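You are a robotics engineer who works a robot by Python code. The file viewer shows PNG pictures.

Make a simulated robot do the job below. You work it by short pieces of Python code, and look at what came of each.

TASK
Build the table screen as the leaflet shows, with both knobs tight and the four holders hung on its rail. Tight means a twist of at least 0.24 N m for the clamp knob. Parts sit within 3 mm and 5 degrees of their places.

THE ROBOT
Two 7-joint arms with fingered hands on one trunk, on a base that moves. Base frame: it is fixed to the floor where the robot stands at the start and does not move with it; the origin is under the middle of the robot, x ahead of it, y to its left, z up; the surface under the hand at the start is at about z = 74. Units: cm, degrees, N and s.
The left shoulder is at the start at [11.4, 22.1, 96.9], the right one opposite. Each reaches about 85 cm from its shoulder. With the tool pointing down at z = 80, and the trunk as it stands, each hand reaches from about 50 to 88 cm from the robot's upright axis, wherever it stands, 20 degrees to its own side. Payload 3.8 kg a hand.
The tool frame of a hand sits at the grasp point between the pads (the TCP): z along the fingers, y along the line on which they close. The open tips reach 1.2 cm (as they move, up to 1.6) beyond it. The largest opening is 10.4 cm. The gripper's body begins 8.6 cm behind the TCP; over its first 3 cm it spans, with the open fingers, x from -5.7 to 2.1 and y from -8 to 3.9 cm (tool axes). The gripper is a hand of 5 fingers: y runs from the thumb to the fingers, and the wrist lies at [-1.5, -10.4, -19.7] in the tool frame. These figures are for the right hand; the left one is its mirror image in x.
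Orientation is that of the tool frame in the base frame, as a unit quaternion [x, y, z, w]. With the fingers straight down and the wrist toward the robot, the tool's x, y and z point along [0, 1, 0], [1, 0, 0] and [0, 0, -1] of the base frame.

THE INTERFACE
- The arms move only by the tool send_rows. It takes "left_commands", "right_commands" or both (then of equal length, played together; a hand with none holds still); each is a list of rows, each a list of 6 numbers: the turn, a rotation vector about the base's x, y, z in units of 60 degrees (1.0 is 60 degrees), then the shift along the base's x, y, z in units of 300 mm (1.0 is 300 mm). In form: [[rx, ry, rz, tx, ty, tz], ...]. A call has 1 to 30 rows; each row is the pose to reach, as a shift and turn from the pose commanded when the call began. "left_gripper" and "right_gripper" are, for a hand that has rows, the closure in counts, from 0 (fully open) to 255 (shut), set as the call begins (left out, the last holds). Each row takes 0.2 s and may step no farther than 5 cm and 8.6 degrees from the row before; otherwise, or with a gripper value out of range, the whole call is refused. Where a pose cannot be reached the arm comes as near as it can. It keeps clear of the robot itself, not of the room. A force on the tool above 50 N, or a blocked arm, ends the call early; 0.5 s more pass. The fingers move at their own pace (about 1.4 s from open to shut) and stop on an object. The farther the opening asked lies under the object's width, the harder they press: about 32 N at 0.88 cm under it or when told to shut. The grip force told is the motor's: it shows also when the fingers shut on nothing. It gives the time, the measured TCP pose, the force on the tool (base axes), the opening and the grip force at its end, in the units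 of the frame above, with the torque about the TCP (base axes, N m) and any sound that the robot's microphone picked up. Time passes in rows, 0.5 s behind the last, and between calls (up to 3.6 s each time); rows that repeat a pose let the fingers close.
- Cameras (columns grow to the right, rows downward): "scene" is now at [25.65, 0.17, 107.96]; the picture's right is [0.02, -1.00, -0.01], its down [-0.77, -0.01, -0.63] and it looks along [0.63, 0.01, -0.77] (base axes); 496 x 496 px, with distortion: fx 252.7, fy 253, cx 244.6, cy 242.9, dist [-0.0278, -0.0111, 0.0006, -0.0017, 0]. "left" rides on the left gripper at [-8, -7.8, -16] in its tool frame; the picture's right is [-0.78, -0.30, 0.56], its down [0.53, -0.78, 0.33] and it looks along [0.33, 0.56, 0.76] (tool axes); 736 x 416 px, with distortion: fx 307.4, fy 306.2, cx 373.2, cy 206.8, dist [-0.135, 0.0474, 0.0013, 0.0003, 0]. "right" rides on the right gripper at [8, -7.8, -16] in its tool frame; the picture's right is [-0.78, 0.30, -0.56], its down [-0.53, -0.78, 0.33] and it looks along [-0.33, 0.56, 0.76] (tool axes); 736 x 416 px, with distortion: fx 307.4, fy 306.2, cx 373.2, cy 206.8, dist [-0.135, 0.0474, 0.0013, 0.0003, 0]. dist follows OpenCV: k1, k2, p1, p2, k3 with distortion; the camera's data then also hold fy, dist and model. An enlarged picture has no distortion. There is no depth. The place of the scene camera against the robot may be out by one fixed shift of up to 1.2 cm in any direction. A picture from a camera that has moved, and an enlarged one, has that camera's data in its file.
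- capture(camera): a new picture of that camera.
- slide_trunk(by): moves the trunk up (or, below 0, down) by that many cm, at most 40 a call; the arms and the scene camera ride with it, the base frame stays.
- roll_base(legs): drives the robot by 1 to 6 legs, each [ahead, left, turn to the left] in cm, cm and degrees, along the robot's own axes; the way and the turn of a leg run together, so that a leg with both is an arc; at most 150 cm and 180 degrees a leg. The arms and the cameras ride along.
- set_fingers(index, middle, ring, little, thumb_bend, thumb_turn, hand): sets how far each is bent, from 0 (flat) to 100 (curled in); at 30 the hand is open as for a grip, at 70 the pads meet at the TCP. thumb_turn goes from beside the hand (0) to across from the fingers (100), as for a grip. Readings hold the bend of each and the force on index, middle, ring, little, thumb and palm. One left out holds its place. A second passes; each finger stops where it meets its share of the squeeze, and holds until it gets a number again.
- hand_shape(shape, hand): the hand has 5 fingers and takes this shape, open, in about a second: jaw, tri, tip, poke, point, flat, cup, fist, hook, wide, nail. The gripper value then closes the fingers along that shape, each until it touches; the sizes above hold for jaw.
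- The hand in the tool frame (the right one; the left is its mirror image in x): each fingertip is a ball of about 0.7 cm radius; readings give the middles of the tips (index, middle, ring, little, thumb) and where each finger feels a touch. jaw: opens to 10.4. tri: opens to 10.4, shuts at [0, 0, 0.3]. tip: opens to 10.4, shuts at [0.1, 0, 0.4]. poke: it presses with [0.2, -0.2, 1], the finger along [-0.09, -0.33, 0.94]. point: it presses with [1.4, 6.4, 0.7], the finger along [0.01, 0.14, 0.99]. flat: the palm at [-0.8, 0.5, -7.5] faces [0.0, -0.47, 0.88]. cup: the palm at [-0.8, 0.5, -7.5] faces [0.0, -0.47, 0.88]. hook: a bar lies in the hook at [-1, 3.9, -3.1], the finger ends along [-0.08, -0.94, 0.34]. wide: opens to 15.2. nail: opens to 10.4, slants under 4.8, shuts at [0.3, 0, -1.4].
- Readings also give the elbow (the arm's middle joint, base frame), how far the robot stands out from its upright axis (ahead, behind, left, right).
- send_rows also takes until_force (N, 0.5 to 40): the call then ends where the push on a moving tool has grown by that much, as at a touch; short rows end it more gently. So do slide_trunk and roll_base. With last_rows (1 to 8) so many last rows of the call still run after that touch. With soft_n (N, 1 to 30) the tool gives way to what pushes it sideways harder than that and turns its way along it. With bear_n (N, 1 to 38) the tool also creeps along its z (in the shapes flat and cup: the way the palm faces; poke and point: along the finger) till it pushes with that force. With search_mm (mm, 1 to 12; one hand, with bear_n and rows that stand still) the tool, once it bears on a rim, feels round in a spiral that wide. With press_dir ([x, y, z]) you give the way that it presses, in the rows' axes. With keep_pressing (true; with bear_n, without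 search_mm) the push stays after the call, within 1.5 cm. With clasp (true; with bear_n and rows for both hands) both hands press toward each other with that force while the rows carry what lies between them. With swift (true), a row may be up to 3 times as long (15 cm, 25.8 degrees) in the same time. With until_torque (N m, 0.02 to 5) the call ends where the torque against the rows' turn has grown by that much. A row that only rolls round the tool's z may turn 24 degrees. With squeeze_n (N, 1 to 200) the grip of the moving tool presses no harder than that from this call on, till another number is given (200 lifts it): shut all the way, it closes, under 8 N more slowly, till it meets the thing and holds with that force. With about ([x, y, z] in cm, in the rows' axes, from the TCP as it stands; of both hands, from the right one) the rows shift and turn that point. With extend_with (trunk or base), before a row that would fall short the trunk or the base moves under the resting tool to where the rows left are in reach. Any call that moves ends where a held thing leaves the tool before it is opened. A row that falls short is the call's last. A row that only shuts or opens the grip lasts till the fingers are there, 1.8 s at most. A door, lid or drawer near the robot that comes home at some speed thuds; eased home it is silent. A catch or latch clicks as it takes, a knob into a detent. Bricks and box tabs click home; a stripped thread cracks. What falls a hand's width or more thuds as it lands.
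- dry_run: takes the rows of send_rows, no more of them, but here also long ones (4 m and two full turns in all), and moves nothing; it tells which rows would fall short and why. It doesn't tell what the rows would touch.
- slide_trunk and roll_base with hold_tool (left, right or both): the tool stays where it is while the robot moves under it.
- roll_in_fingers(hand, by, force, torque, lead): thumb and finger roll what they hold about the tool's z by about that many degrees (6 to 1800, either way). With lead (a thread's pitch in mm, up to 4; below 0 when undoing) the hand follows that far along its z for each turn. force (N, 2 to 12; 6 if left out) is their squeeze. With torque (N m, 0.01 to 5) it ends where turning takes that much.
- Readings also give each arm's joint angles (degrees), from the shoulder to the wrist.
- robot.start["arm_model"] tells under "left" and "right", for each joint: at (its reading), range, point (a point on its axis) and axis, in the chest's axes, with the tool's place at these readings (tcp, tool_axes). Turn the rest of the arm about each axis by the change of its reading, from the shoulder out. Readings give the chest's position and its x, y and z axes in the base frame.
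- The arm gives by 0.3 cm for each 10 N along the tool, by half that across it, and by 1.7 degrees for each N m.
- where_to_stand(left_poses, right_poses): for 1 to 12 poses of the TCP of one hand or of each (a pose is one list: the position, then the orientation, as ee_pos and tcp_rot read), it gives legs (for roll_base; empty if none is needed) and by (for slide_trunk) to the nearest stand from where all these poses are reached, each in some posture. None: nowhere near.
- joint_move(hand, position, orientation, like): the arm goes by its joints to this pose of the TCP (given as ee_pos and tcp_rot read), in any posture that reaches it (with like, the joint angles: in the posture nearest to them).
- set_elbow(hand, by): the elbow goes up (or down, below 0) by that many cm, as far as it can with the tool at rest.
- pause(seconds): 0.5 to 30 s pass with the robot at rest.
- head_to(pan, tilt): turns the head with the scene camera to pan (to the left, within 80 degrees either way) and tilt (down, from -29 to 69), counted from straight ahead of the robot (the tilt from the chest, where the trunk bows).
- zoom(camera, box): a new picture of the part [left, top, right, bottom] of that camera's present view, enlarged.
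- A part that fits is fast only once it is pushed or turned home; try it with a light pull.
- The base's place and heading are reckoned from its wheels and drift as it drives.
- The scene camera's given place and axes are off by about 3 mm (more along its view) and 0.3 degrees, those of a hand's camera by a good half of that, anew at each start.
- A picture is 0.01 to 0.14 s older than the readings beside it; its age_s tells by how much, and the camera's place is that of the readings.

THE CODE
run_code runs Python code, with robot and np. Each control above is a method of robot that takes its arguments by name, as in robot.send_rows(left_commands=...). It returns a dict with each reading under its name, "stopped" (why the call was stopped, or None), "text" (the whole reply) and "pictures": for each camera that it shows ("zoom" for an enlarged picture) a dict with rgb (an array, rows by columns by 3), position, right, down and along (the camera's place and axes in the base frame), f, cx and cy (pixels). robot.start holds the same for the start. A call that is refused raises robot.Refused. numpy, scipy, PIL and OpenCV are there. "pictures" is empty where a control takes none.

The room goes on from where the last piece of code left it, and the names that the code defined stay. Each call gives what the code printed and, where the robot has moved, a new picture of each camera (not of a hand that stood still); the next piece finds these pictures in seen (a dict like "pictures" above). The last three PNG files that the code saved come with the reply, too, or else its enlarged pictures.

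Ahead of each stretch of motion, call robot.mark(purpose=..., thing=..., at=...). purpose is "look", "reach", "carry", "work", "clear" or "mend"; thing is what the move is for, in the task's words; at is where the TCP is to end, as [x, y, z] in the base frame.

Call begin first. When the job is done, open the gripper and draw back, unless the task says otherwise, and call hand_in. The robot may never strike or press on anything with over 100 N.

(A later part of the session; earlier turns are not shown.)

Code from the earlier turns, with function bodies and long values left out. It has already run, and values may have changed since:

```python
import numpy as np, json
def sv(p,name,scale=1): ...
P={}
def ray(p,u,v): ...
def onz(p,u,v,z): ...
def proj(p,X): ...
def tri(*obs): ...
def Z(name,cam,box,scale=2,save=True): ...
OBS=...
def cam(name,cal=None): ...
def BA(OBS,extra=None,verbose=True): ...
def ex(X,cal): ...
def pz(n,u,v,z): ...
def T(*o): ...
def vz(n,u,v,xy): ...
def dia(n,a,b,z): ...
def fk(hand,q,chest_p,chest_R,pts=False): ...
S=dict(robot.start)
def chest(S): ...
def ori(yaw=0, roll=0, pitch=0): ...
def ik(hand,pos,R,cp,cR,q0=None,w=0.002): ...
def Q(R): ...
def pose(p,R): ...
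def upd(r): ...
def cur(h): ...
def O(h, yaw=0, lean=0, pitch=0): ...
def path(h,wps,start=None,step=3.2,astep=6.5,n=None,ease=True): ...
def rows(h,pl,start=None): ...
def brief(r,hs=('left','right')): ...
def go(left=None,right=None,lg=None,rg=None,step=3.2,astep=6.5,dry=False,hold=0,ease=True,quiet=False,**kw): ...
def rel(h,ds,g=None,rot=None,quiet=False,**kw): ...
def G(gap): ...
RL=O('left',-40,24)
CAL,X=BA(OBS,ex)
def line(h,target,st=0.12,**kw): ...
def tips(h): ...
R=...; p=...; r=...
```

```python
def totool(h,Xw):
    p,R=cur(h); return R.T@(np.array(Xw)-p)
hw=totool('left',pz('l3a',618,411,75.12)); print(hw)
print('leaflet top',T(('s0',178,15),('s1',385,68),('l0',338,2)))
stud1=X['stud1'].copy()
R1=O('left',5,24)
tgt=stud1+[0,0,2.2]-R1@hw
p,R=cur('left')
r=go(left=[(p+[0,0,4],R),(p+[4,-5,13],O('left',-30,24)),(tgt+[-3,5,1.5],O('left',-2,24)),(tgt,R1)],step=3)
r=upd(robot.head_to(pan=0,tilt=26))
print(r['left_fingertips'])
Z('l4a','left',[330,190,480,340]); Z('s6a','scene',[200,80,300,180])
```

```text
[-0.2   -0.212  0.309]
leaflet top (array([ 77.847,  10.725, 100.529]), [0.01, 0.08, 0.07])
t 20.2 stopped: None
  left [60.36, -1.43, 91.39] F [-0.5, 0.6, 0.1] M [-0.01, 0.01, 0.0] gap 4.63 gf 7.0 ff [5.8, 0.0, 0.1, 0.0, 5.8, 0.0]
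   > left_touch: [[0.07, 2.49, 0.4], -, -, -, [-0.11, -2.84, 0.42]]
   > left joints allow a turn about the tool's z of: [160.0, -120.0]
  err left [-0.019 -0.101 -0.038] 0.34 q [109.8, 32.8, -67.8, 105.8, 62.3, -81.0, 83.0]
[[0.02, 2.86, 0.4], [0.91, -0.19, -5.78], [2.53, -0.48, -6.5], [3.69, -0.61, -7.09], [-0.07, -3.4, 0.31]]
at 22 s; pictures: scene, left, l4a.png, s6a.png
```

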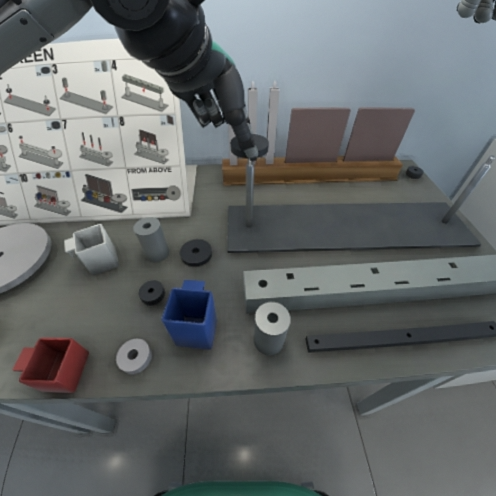

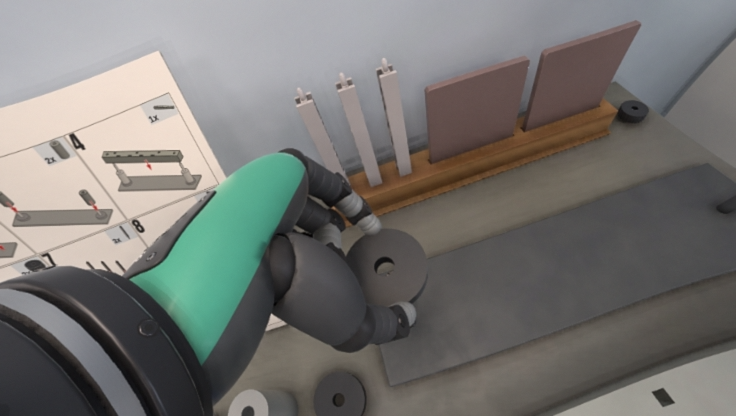

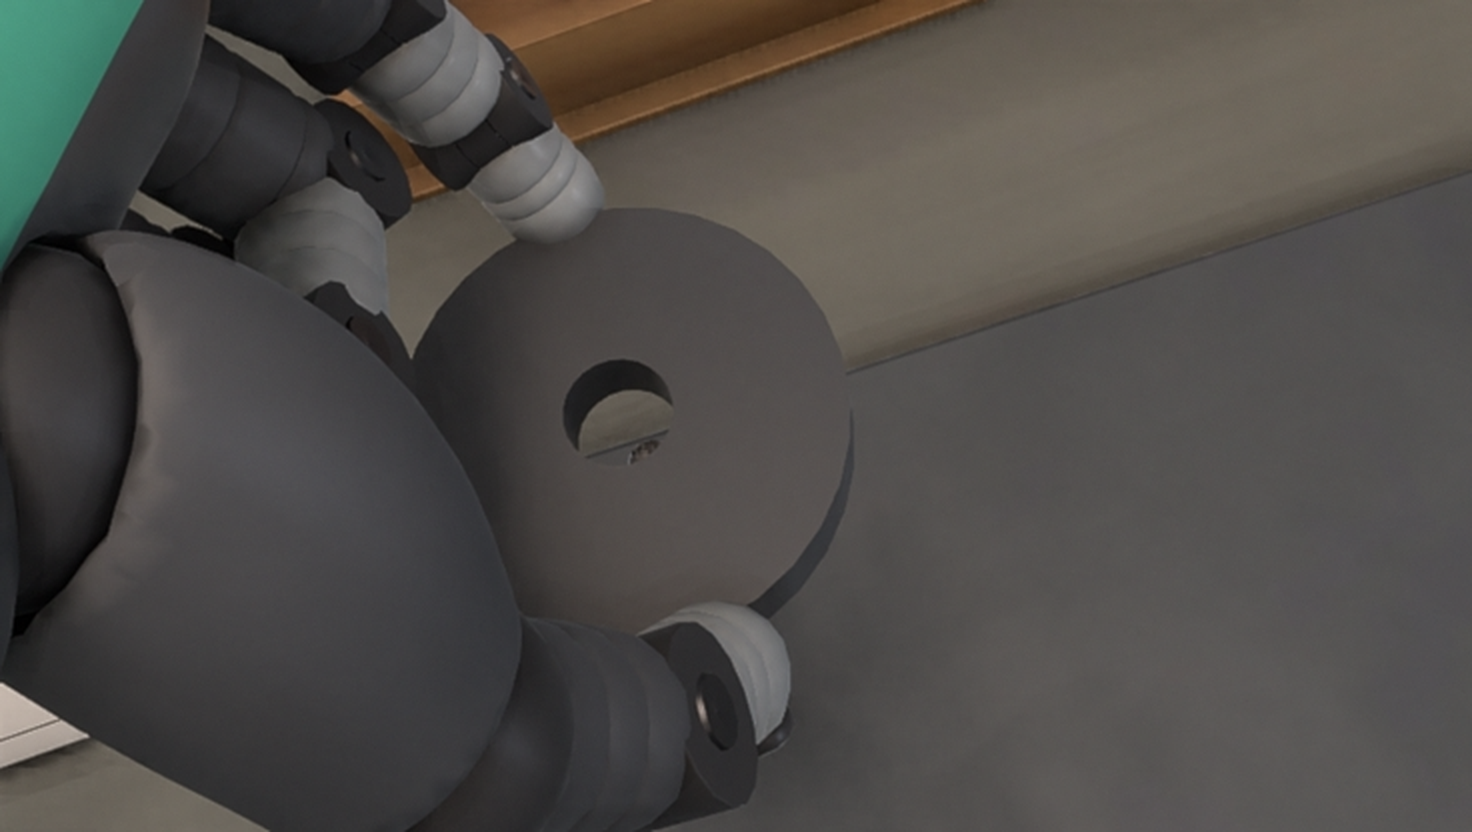

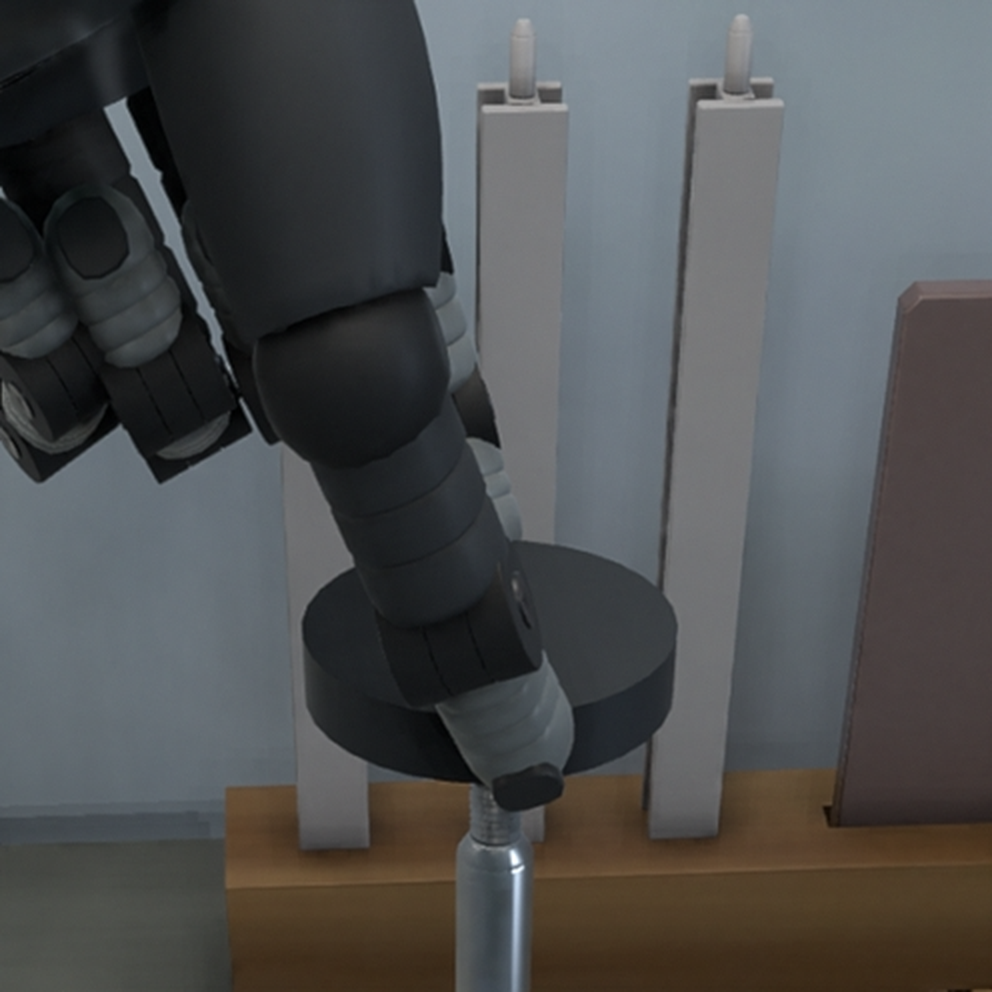

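```python
print(proj(cam('l4a'),stud1),proj(cam('s6a'),[stud1,stud1-[0,0,1.45]]))
p,R=cur('left'); hc=p+R@hw; print(hc, proj(cam('l4a'),hc), proj(cam('s6a'),hc))
d=stud1[:2]-hc[:2]; print(d)
r=rel('left',[[d[0]*.5,d[1]*.5,-.4],[d[0],d[1],-.8]]+[[d[0],d[1],-.8-.4*i] for i in range(1,11)],until_force=4,soft_n=2)
Z('l4b','left',[330,190,480,340])
```

```text
[[652.282 472.275]] [[498.315 759.82 ]
 [496.724 847.409]]
[60.305 -1.596 91.11 ] [[619.661 406.282]] [[496.556 620.908]]
[-0.111 -0.059]
t 24.4 stopped: None
  left [60.26, -1.41, 86.56] F [2.7, -0.1, 0.9] M [0.0, -0.03, 0.01] gap 4.6 gf 6.8 ff [7.4, 0.0, 0.1, 0.0, 5.1, 0.1]
   > left_touch: [[0.1, 2.44, 0.43], -, -, -, [-0.27, -2.84, 0.34]]
   > left joints allow a turn about the tool's z of: [210.0, -120.0]
at 24 s; pictures: scene, left, l4b.png
```

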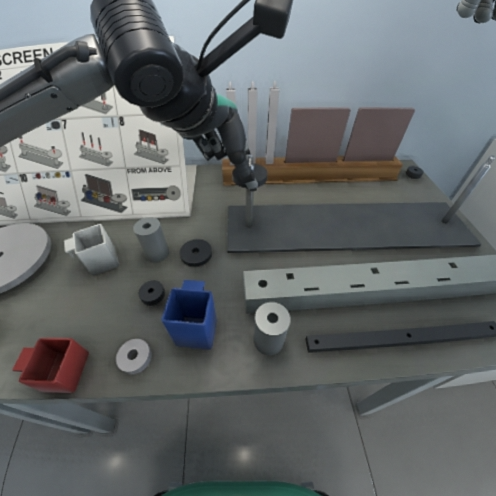

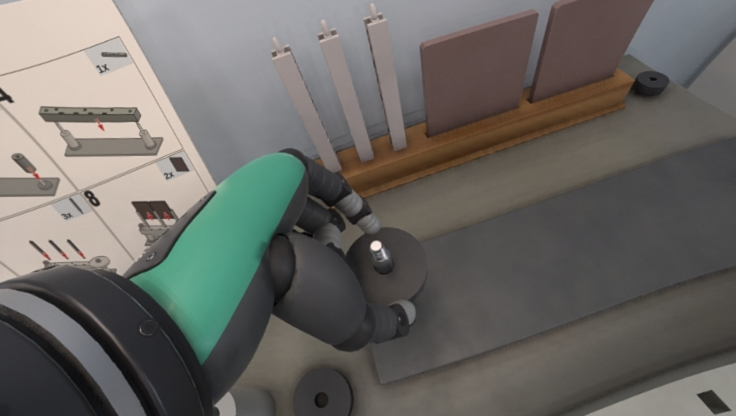

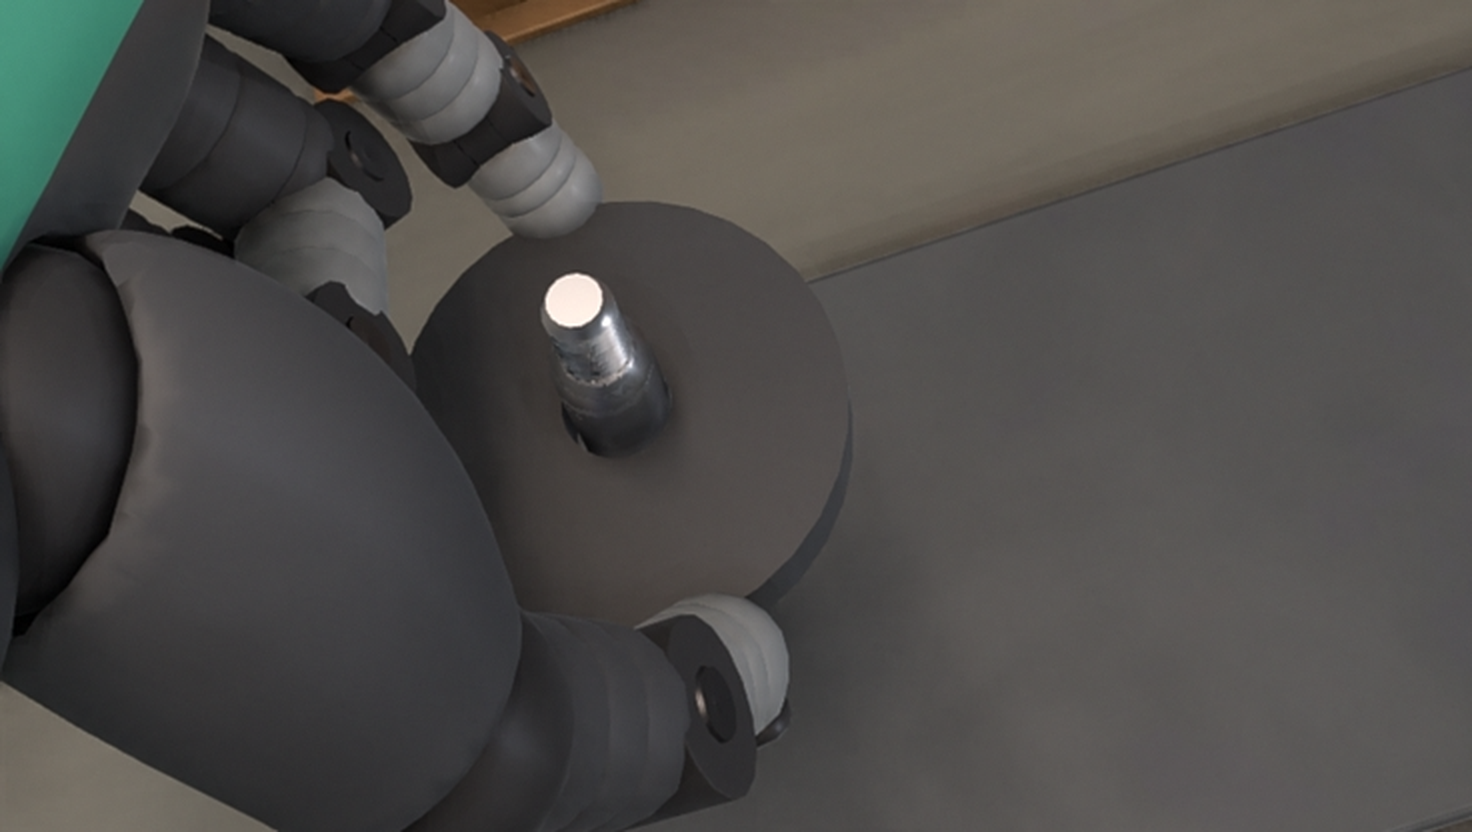

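```python
z0=cur('left')[0][2]; dz=76.75-z0
ds=[[.12,0,-.4]]+[[.12,0,-.4+(dz+.4)*i/19] for i in range(1,20)]+[[.12,0,dz-.12*i] for i in range(1,6)]
r=rel('left',ds,until_force=3.5,soft_n=2)
Z('l4c','left',[330,190,480,340])
```

```text
t 28.2 stopped: stopped in row 17 (left hand): the force on the tool changed by as much as was asked; the commanded pose now lies on the row's line, as far along as the tool got
  left [60.5, -1.41, 79.15] F [2.9, 0.7, 0.9] M [0.01, 0.07, 0.0] gap 3.68 gf 6.7 ff [0.0, 0.1, 0.1, 0.1, 0.0, 0.0]
   > left joints allow a turn about the tool's z of: [210.0, -120.0]
   > stopped in row 17 (left hand): the force on the tool changed by as much as was asked; the commanded pose now lies on the row's line, as far along as the tool got
at 28 s; pictures: scene, left, l4c.png
```

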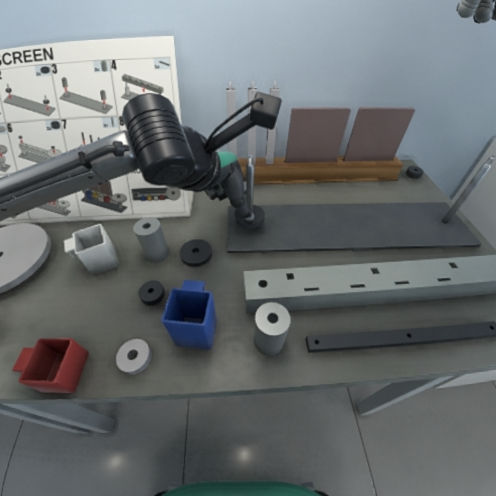

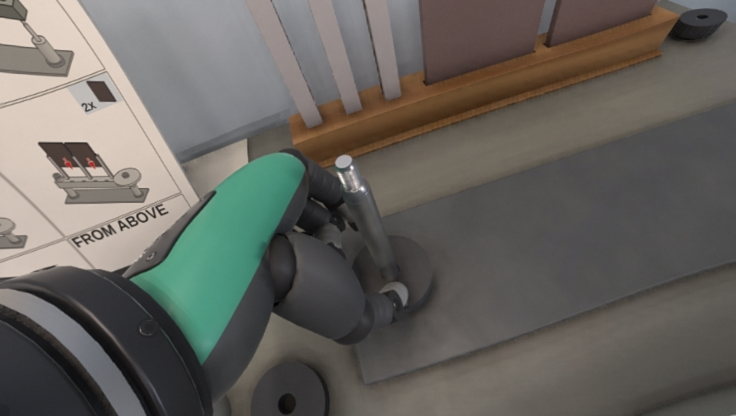

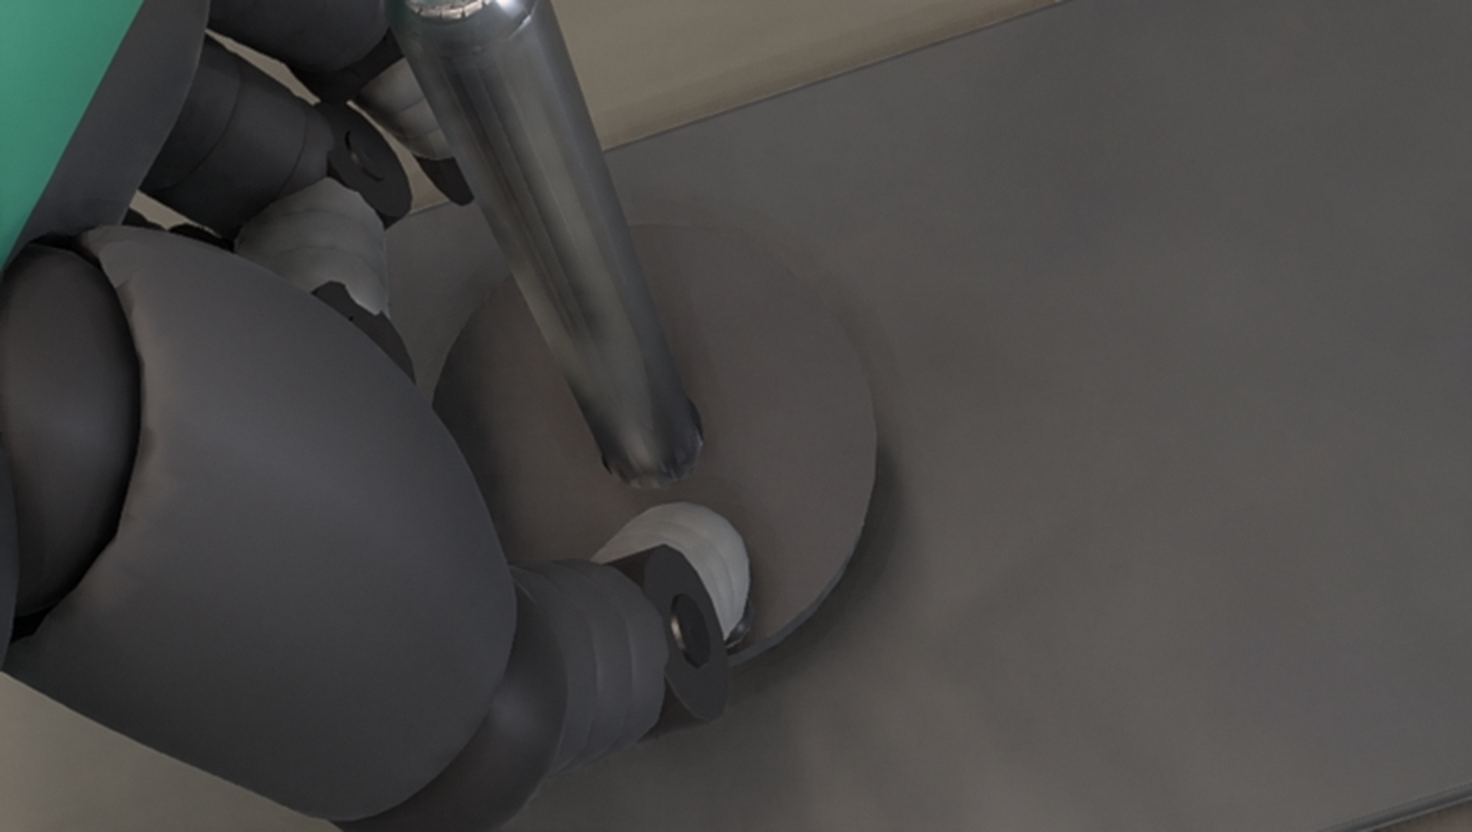

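```python
print('washer top',vz('l4c',652,437,stud1))
pl=seen['left']; P['l4']=pl; print('stud top',pz('l4',344,162,89.03))
robot.mark(purpose='clear',thing='first dark washer',at=[55,8,92])
p,R=cur('left')
r=rel('left',[[0,0,0],[0,.1,.2]],g=G(6.5),quiet=True)
r=go(left=[(p+[0,2.2,3],R),(p+[-4,8,11],O('left',0,18)),((50,22,93),O('left',-10,8))],step=3)
Z('s7a','scene',[170,140,290,270])
```

```text
washer top (array([60.218, -1.853, 77.499]), np.float64(0.2002795858378245))
stud top [60.171 -1.814 89.03 ]
t 33.0 stopped: None
  left [50.11, 22.0, 92.99] F [-0.2, 0.3, 0.4] M [0.0, -0.01, -0.04] gap 6.34 gf 0.1 ff [0.0, 0.0, 0.0, 0.0, 0.1, 0.0]
   > left joints allow a turn about the tool's z of: [190.0, -150.0]
  err left [ 0.11  0.   -0.01] 0.44 q [106.8, 77.1, -54.5, 127.0, 88.5, -81.9, 43.5]
at 33 s; pictures: scene, left, s7a.png
```

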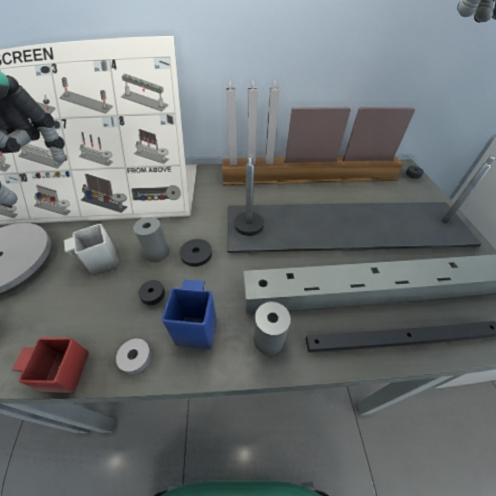

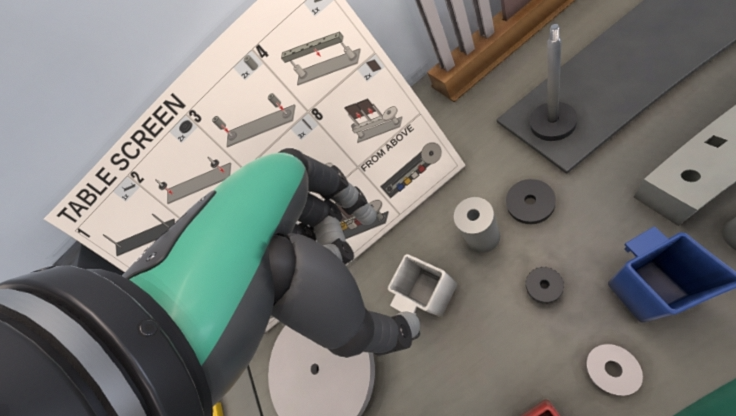

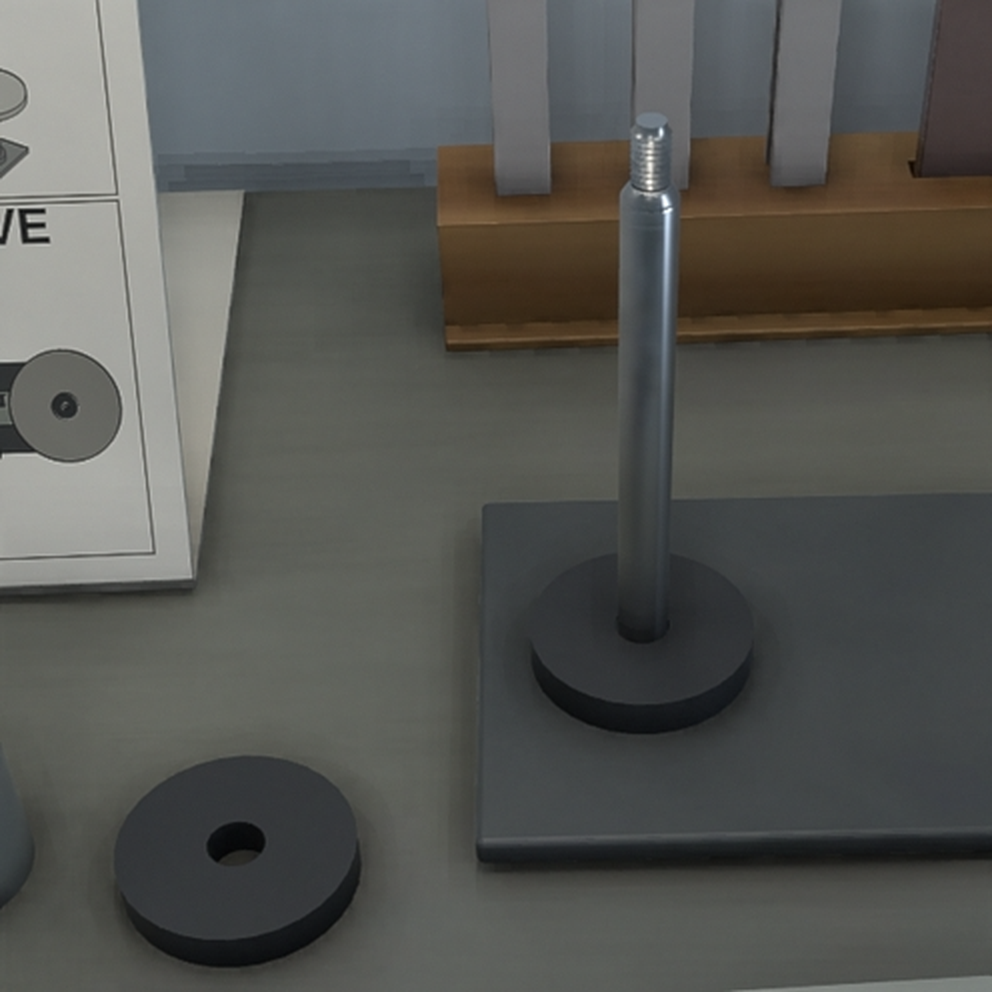

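```python
Z('l5a','left',[240,240,470,416]); Z('r0d','right',[340,250,600,416]); Z('l5b','left',[440,0,700,230])
print(pz('s7a',651,121,89.03),pz('s7a',236,843,75.14))
```

```text
[60.272 -1.632 89.03 ] [54.137  7.431 75.14 ]
at 33 s; pictures: l5a.png, r0d.png, l5b.png
```

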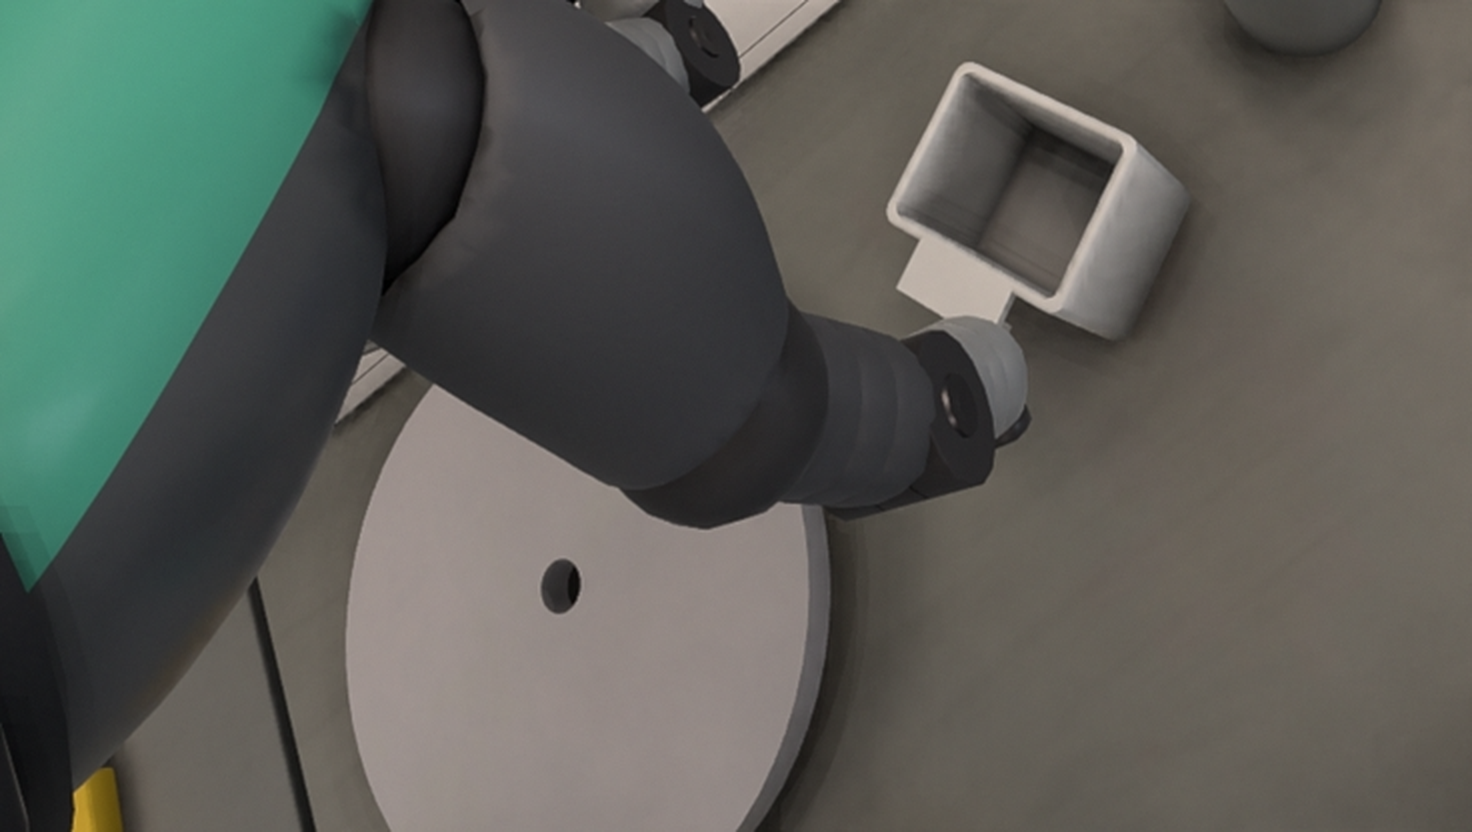

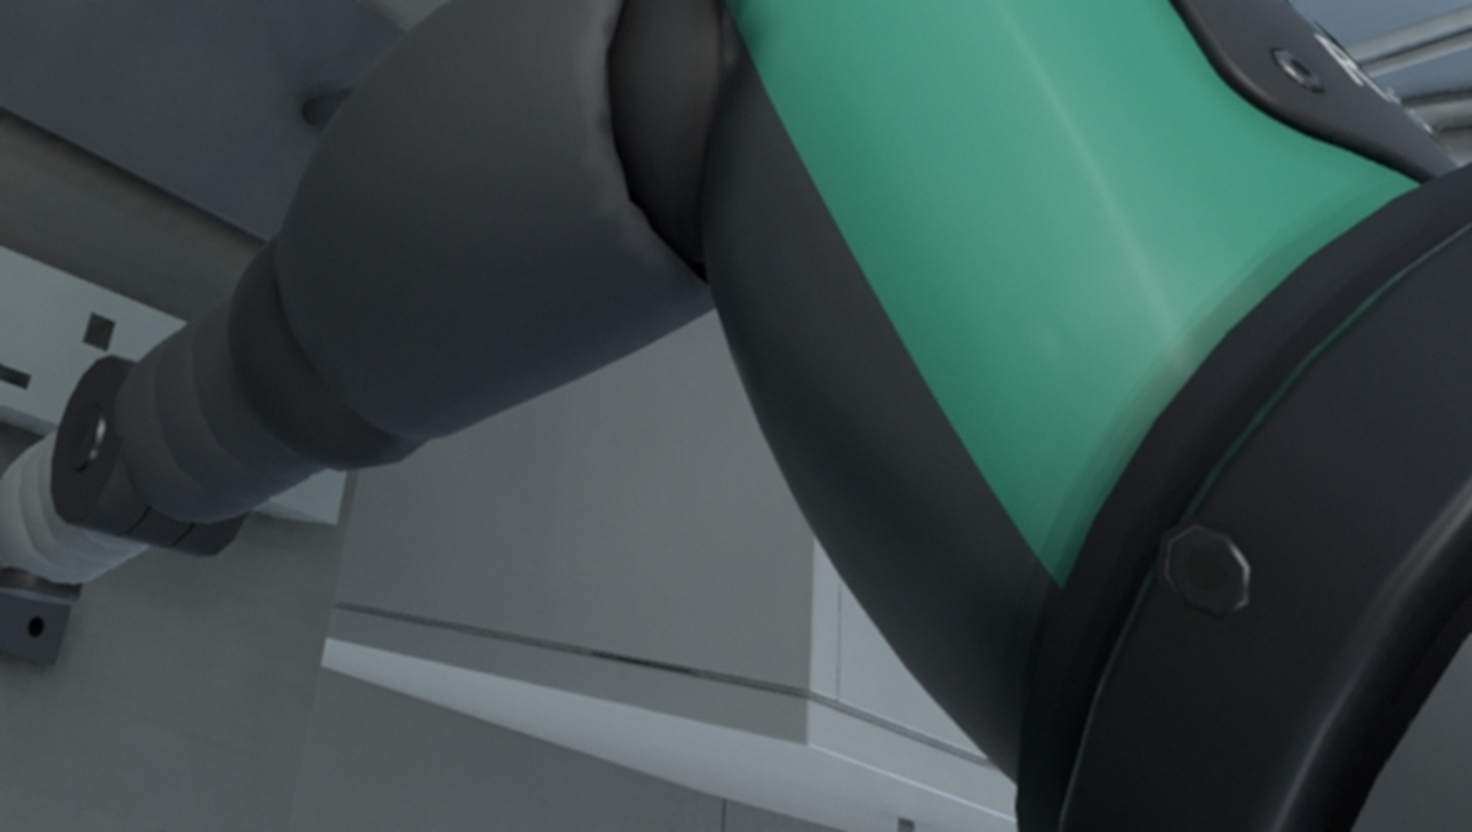

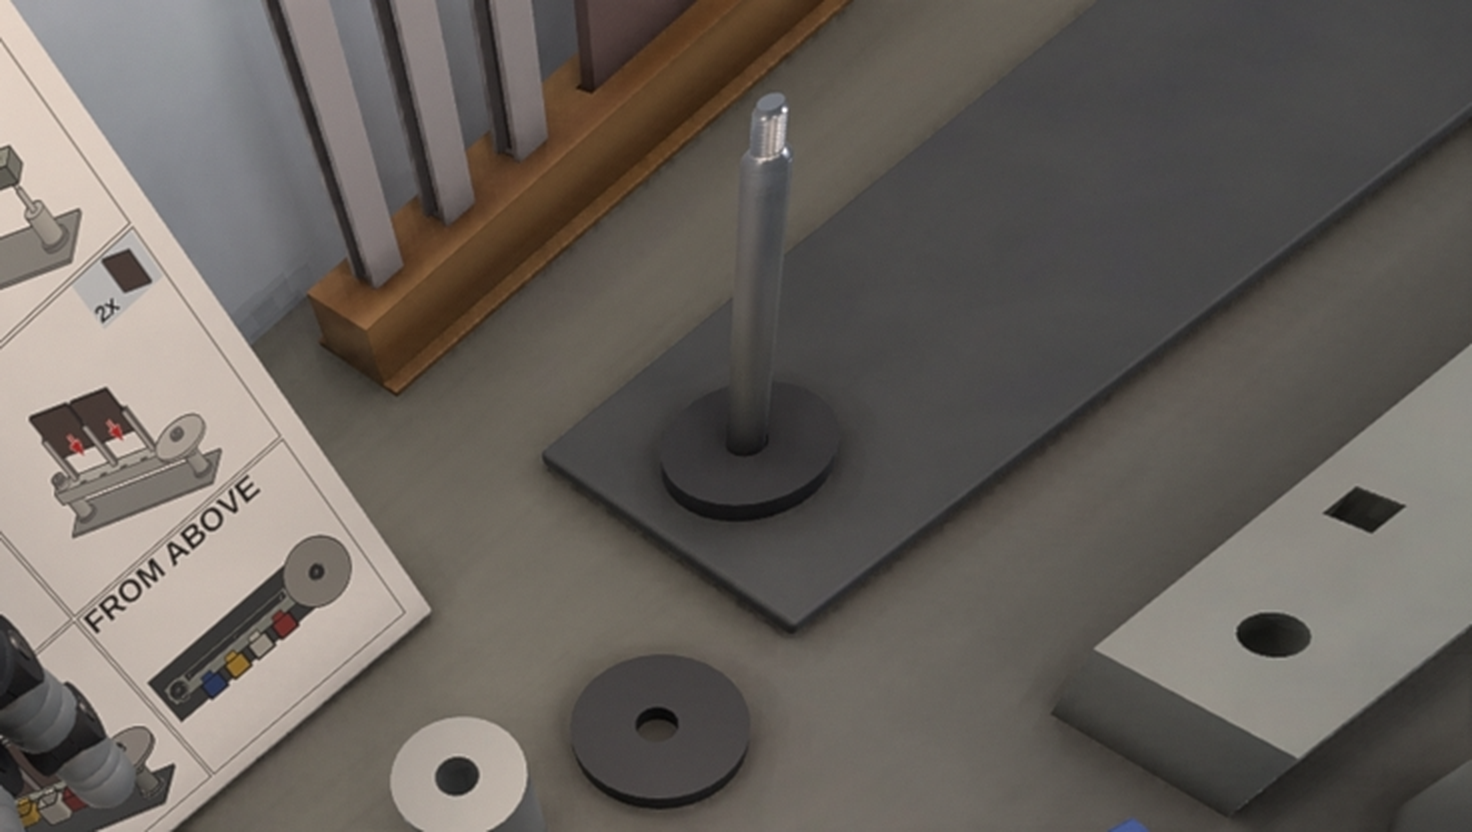

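```python
print('cabinet',T(('r0d',808,744),('s2',415,205)))
print('disc',T(('l5a',560.5,586),('s3a',469,422),('s1a',427,213)))
print('stud',T(('l5b',771,103),('s7a',651,121)), T(('l5b',657,724),('s7a',236,843)),pz('l5b',457,776,80.7))
robot.mark(purpose='reach',thing='second dark washer',at=[54.1,7.1,75.2])
r=upd(robot.hand_shape(shape='tip',hand='right'))
RR=O('right',-8,22)
u=RR[:,2].copy(); u[2]=0; u/=np.linalg.norm(u)
wa=np.array([54.13,7.43,75.14]); tg=wa-0.3*u
r=go(right=[((50,0,97),O('right',-5,12)),((tg[0]-.3,tg[1]-.3,87),RR),((tg[0],tg[1],80),RR)],rg=G(6.6))
Z('r1a','right',[260,190,440,370])
```

```text
cabinet (array([ 46.13 , -64.583,  82.155]), [0.52, 0.52])
disc (array([52.071, 39.612, 76.495]), [0.12, 0.06, 0.06])
stud (array([60.29 , -1.661, 89.09 ]), [0.07, 0.07]) (array([54.194,  7.377, 75.184]), [0.09, 0.09]) [54.52 14.06 80.7 ]
t 37.4 stopped: None
  right [53.95, 7.1, 80.01] F [0.5, -0.7, 0.6] M [0.0, 0.02, 0.01] gap 6.9 gf 0.0 ff [0.0, 0.0, 0.0, 0.0, 0.1, 0.1]
   > right joints allow a turn about the tool's z of: [90.0, -60.0]
  err right [-0.138 -0.033  0.01 ] 0.34 q [116.3, 27.3, -92.1, 116.1, 52.9, -75.2, 110.1]
at 37 s; pictures: scene, right, r1a.png
```

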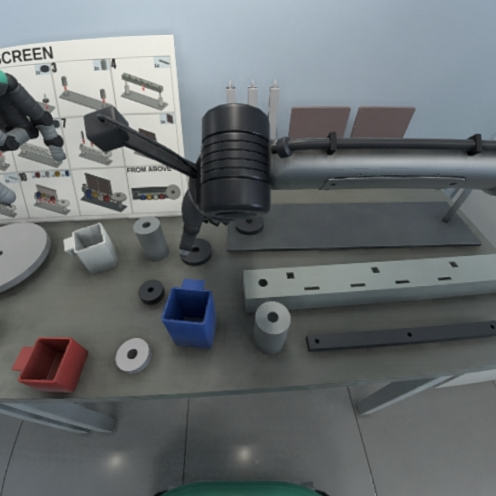

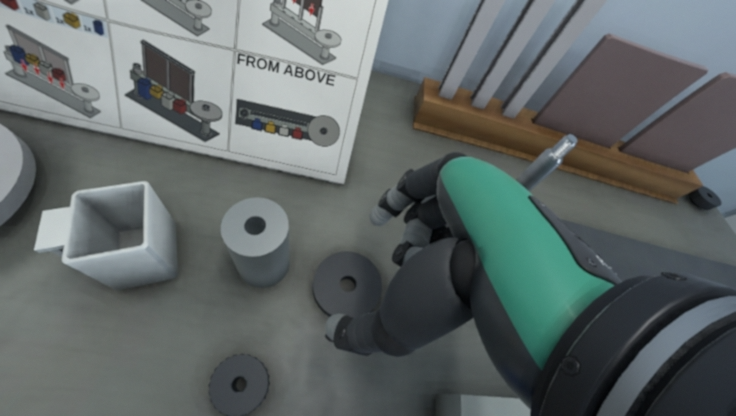

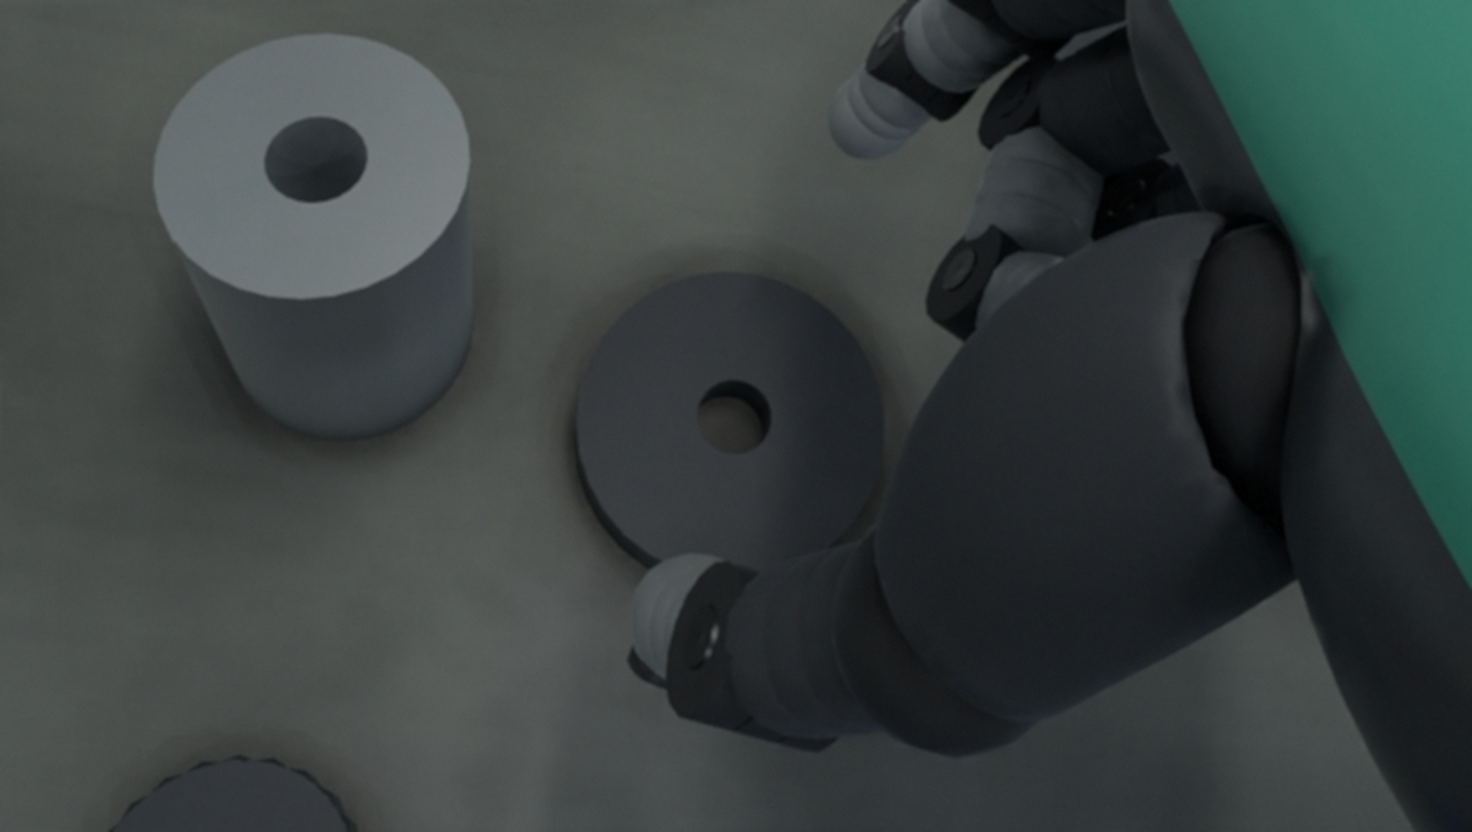

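```python
wa=pz('r1a',734,417,75.12); print(wa, pz('r1a',316,159,80.7), S['right_fingertips'])
tg=wa-0.2*u+RR[:,1]*0.1
p,_=cur('right')
d=np.array([tg[0],tg[1],75.7])-p
ds=[d*(i+1)/9 for i in range(9)]+[d+[0,0,-.1*i] for i in range(1,9)]
r=rel('right',ds,until_force=2.5)
print(tips('right'))
r=rel('right',[[0,0,0]]*2,g=255,squeeze_n=9)
Z('r2a','right',[260,190,410,340])
```

```text
[54.036  7.622 75.12 ] [54.274 14.348 80.7  ] [[0.02, 4.0, 0.41], [-0.88, -0.4, -4.71], [-2.54, -0.69, -5.5], [-3.6, -0.78, -6.21], [0.06, -4.16, 0.28]]
t 41.1 stopped: stopped in row 16 (right hand): the force on the tool changed by as much as was asked; the commanded pose now lies on the row's line, as far along as the tool got
  right [54.28, 7.4, 75.13] F [-0.7, 0.6, 1.1] M [-0.01, 0.08, 0.04] gap 4.81 gf 10.9 ff [6.0, 0.0, 0.0, 0.1, 7.8, 0.0]
   > right_touch: [[0.14, 2.47, 0.43], -, -, -, [-0.01, -2.8, 0.45]]
   > right joints allow a turn about the tool's z of: [90.0, -270.0]
   > stopped in row 16 (right hand): the force on the tool changed by as much as was asked; the commanded pose now lies on the row's line, as far along as the tool got
[[57.283  7.239 74.755]
 [53.562  4.556 79.701]
 [52.975  2.934 79.763]
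 [52.742  1.821 79.874]
 [51.146  8.039 74.915]]
t 42.0 stopped: None
  right [54.31, 7.4, 75.15] F [-0.8, -0.1, 2.2] M [0.02, 0.01, 0.02] gap 4.5 gf 8.8 ff [8.7, 0.0, 0.1, 0.0, 9.0, 0.0]
   > left_mean force: [0.25, 0.22, 0.02]
   > right_mean force: [-0.39, 0.07, 1.6]
   > right_touch: [[0.0, 2.56, 0.5], -, -, -, [-0.17, -2.77, 0.39]]
   > right joints allow a turn about the tool's z of: [90.0, -270.0]
at 42 s; pictures: scene, right, r2a.png
```

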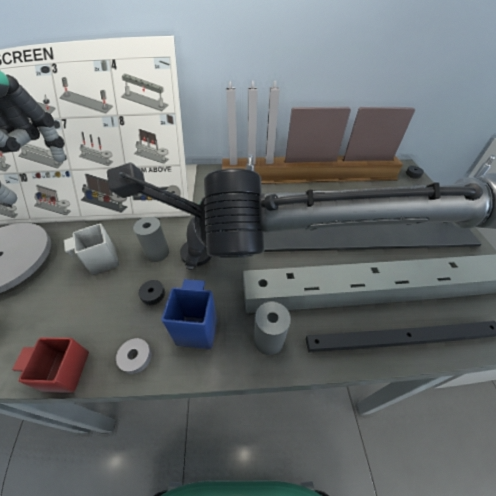

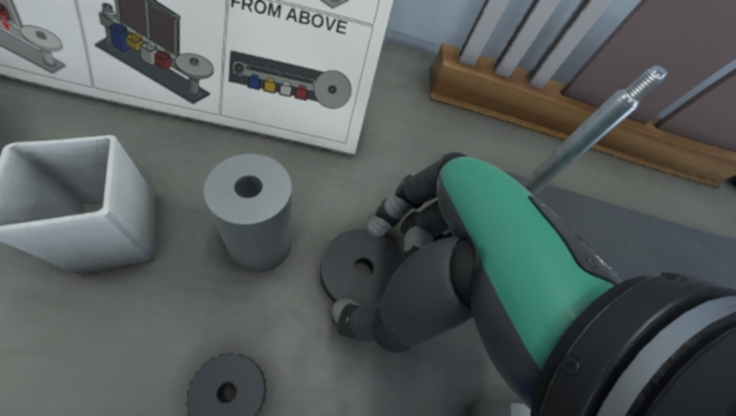

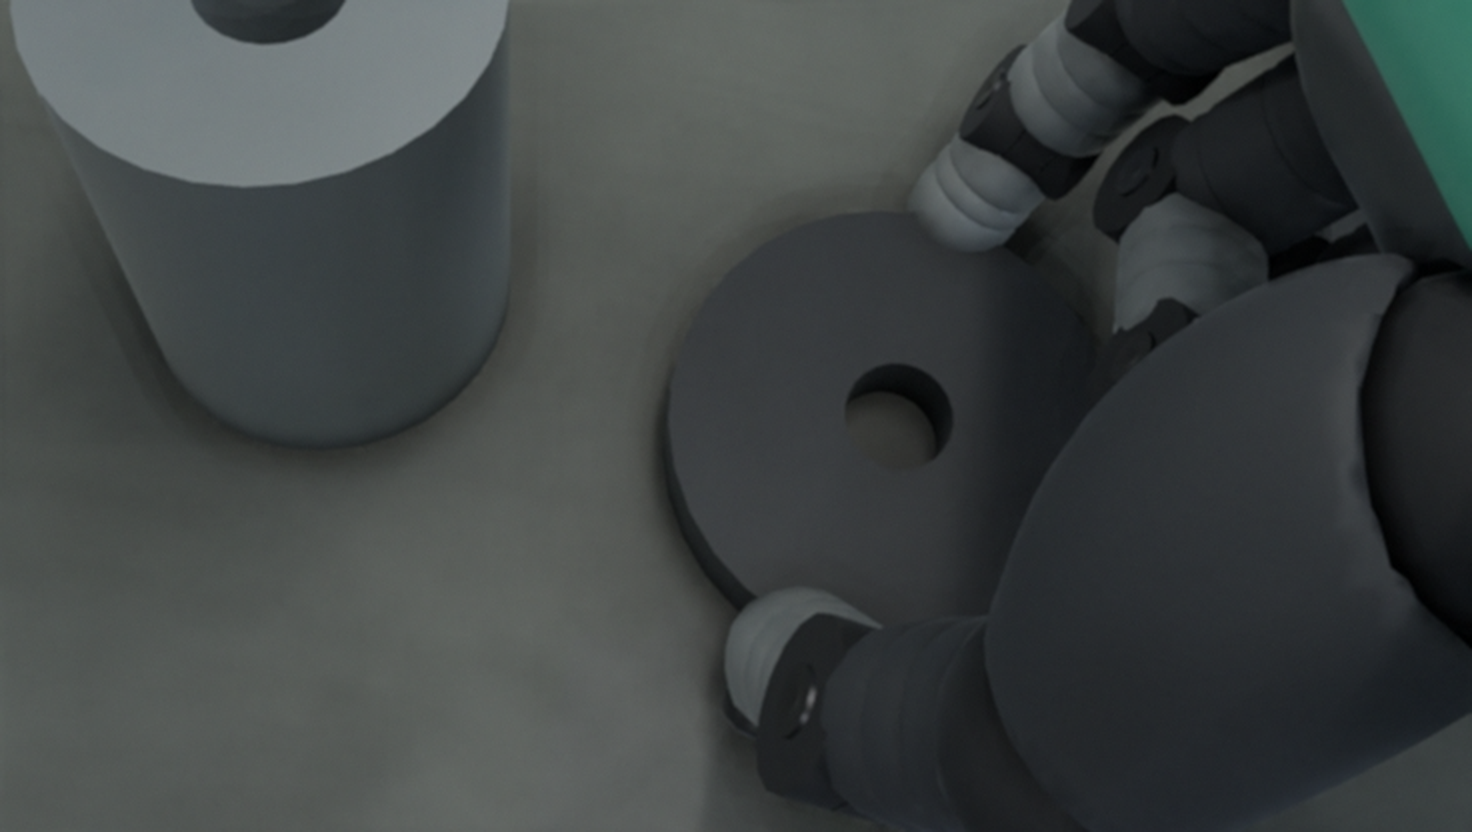

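```python
OBS['waA']+= [('r1a',734,417),('l5b',657,724),('s7a',236,843)]
OBS['spA']+= [('r1a',316,159),('l5b',457,776)]
OBS['stud1']+=[('l5b',771,103),('s7a',651,121)]
OBS['railH1']+=[('l5b',1273.5,634.5)]; OBS['railSq1']+=[('l5b',1365,510)]; OBS['leaf']+=[('l5b',431,609)]
def ex2(X,cal): return np.r_[ex(X,cal),(X['waA'][2]-75.1)/.06,(X['waA'][2]-X['waB'][2])/.02]
CAL,X=BA(OBS,ex2)
s2t=pz('s2b',696,311,X['stud1'][2]); s2b=pz('s2b',583,638,75.15); print(s2t,s2b, np.linalg.norm((s2t-X['stud1'])[:2]), np.linalg.norm(pz('s2d',828.5,266.5,X['railH1'][2])-X['railH1']))
hw=totool('right',pz('r2a',899,416,75.1)); print(hw)
robot.mark(purpose='carry',thing='second dark washer',at=[61.4,-39.6,76.3])
R1=O('right',-8,22)
stud2=s2t.copy()
tgt=stud2+[0,3.2,2.6]-R1@hw
p,R=cur('right')
r=go(right=[(p+[0,0,4],R),(p+[-2,-3,13],R),((55,-14,93),R1),(tgt,R1)],step=3.2)
r=upd(robot.head_to(pan=-35,tilt=22))
Z('r3a','right',[300,190,450,340]); Z('s8a','scene',[220,100,320,200])
```

```text
{'s': array([-0.039,  0.071,  0.272,  0.026, -0.157, -0.075,  0.186, -0.997,
       -0.286]), 'l': array([0.041, 0.016, 0.   , 0.004, 0.015, 0.061]), 'r': array([ 0.418, -0.059, -0.02 , -0.286, -0.155, -0.185])} 1.0338859486223217
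railH1 [45.642 -3.471 78.117] [0.3, 0.5, 0.6, 0.5, 1.1, 0.4, 6.8]
railSq1 [46.839 -7.385 78.117] [0.5, 0.3, 0.6, 0.6, 0.5, 0.5, 5.9]
railSq2 [ 47.788 -19.821  78.114] [0.6, 0.6, 0.5, 0.6]
railSq3 [ 48.741 -32.254  78.115] [0.3, 0.4, 0.5]
railBL [47.724 -0.831 78.115] [0.4, 1.2, 2.0, 0.4, 0.4]
railFL [43.172 -1.181 78.111] [0.4, 1.1, 2.3, 0.8]
slot1 [ 44.729 -10.035  78.121] [0.3, 0.6, 0.2, 1.0]
slot2 [ 45.229 -16.489  78.115] [0.4, 0.2, 0.3]
slot3 [ 45.72  -22.965  78.114] [0.3, 0.3]
slot4 [ 46.216 -29.439  78.114] [0.4, 0.4]
bar1 [ 38.637 -10.205  75.353] [0.6, 0.8]
bar2 [ 39.35  -22.654  75.35 ] [0.1, 0.6, 0.4]
bar3 [ 40.05  -35.108  75.351] [0.6, 0.8]
spB [39.353 -4.148 80.73 ] [0.6, 0.4, 1.4, 0.4, 0.8]
spA [54.351 14.122 80.735] [0.0, 0.4, 0.5, 0.8, 0.7, 0.4, 5.1]
waA [54.105  7.358 75.16 ] [0.2, 0.4, 1.3, 0.4, 0.4, 1.2, 1.5, 5.0, 0.4]
knA [45.807 12.682 75.984] [0.1, 1.0, 1.1, 0.8, 0.3, 0.8]
sw [36.992 12.949 75.335] [0.8, 0.7, 0.3, 0.2]
stud1 [60.24  -1.757 89.087] [1.1, 1.0, 2.3, 0.9, 4.8, 1.6]
post1 [76.939  1.554 94.108] [0.6, 0.7, 1.6]
post2 [77.214 -2.397 94.111] [0.4, 0.5]
post3 [77.445 -6.374 94.113] [0.3, 0.3]
blueT1 [43.923  6.499 81.535] [0.7, 0.5, 0.2, 0.2, 1.2]
blueT2 [43.677  3.957 81.542] [1.4, 1.6, 1.0, 0.8, 1.2]
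rackFL [74.635  3.849 78.072] [0.4, 1.4, 0.9]
leaf [63.491  9.779 74.592] [1.5, 1.0, 0.7, 1.7, 0.7, 0.8, 5.8]
waB [40.088 29.511 75.162] [0.2, 0.7, 0.6]
[ 61.192 -39.402  89.087] [ 61.57  -39.681  75.15 ] 37.6571731437357 37.911157735817994
[-0.119 -0.075  0.006]
t 46.5 stopped: None
  right [61.25, -35.99, 91.83] F [-0.1, -0.3, 0.1] M [0.0, 0.01, -0.04] gap 4.51 gf 9.2 ff [7.9, 0.1, 0.1, 0.1, 7.9, 0.0]
   > right_touch: [[0.0, 2.47, 0.38], -, -, -, [0.03, -2.62, 0.31]]
   > right joints allow a turn about the tool's z of: [130.0, -110.0]
  err right [-0.031  0.115  0.093] 0.42 q [111.9, 79.3, -69.9, 97.6, 92.2, -67.8, 34.5]
at 48 s; pictures: scene, right, r3a.png, s8a.png
```

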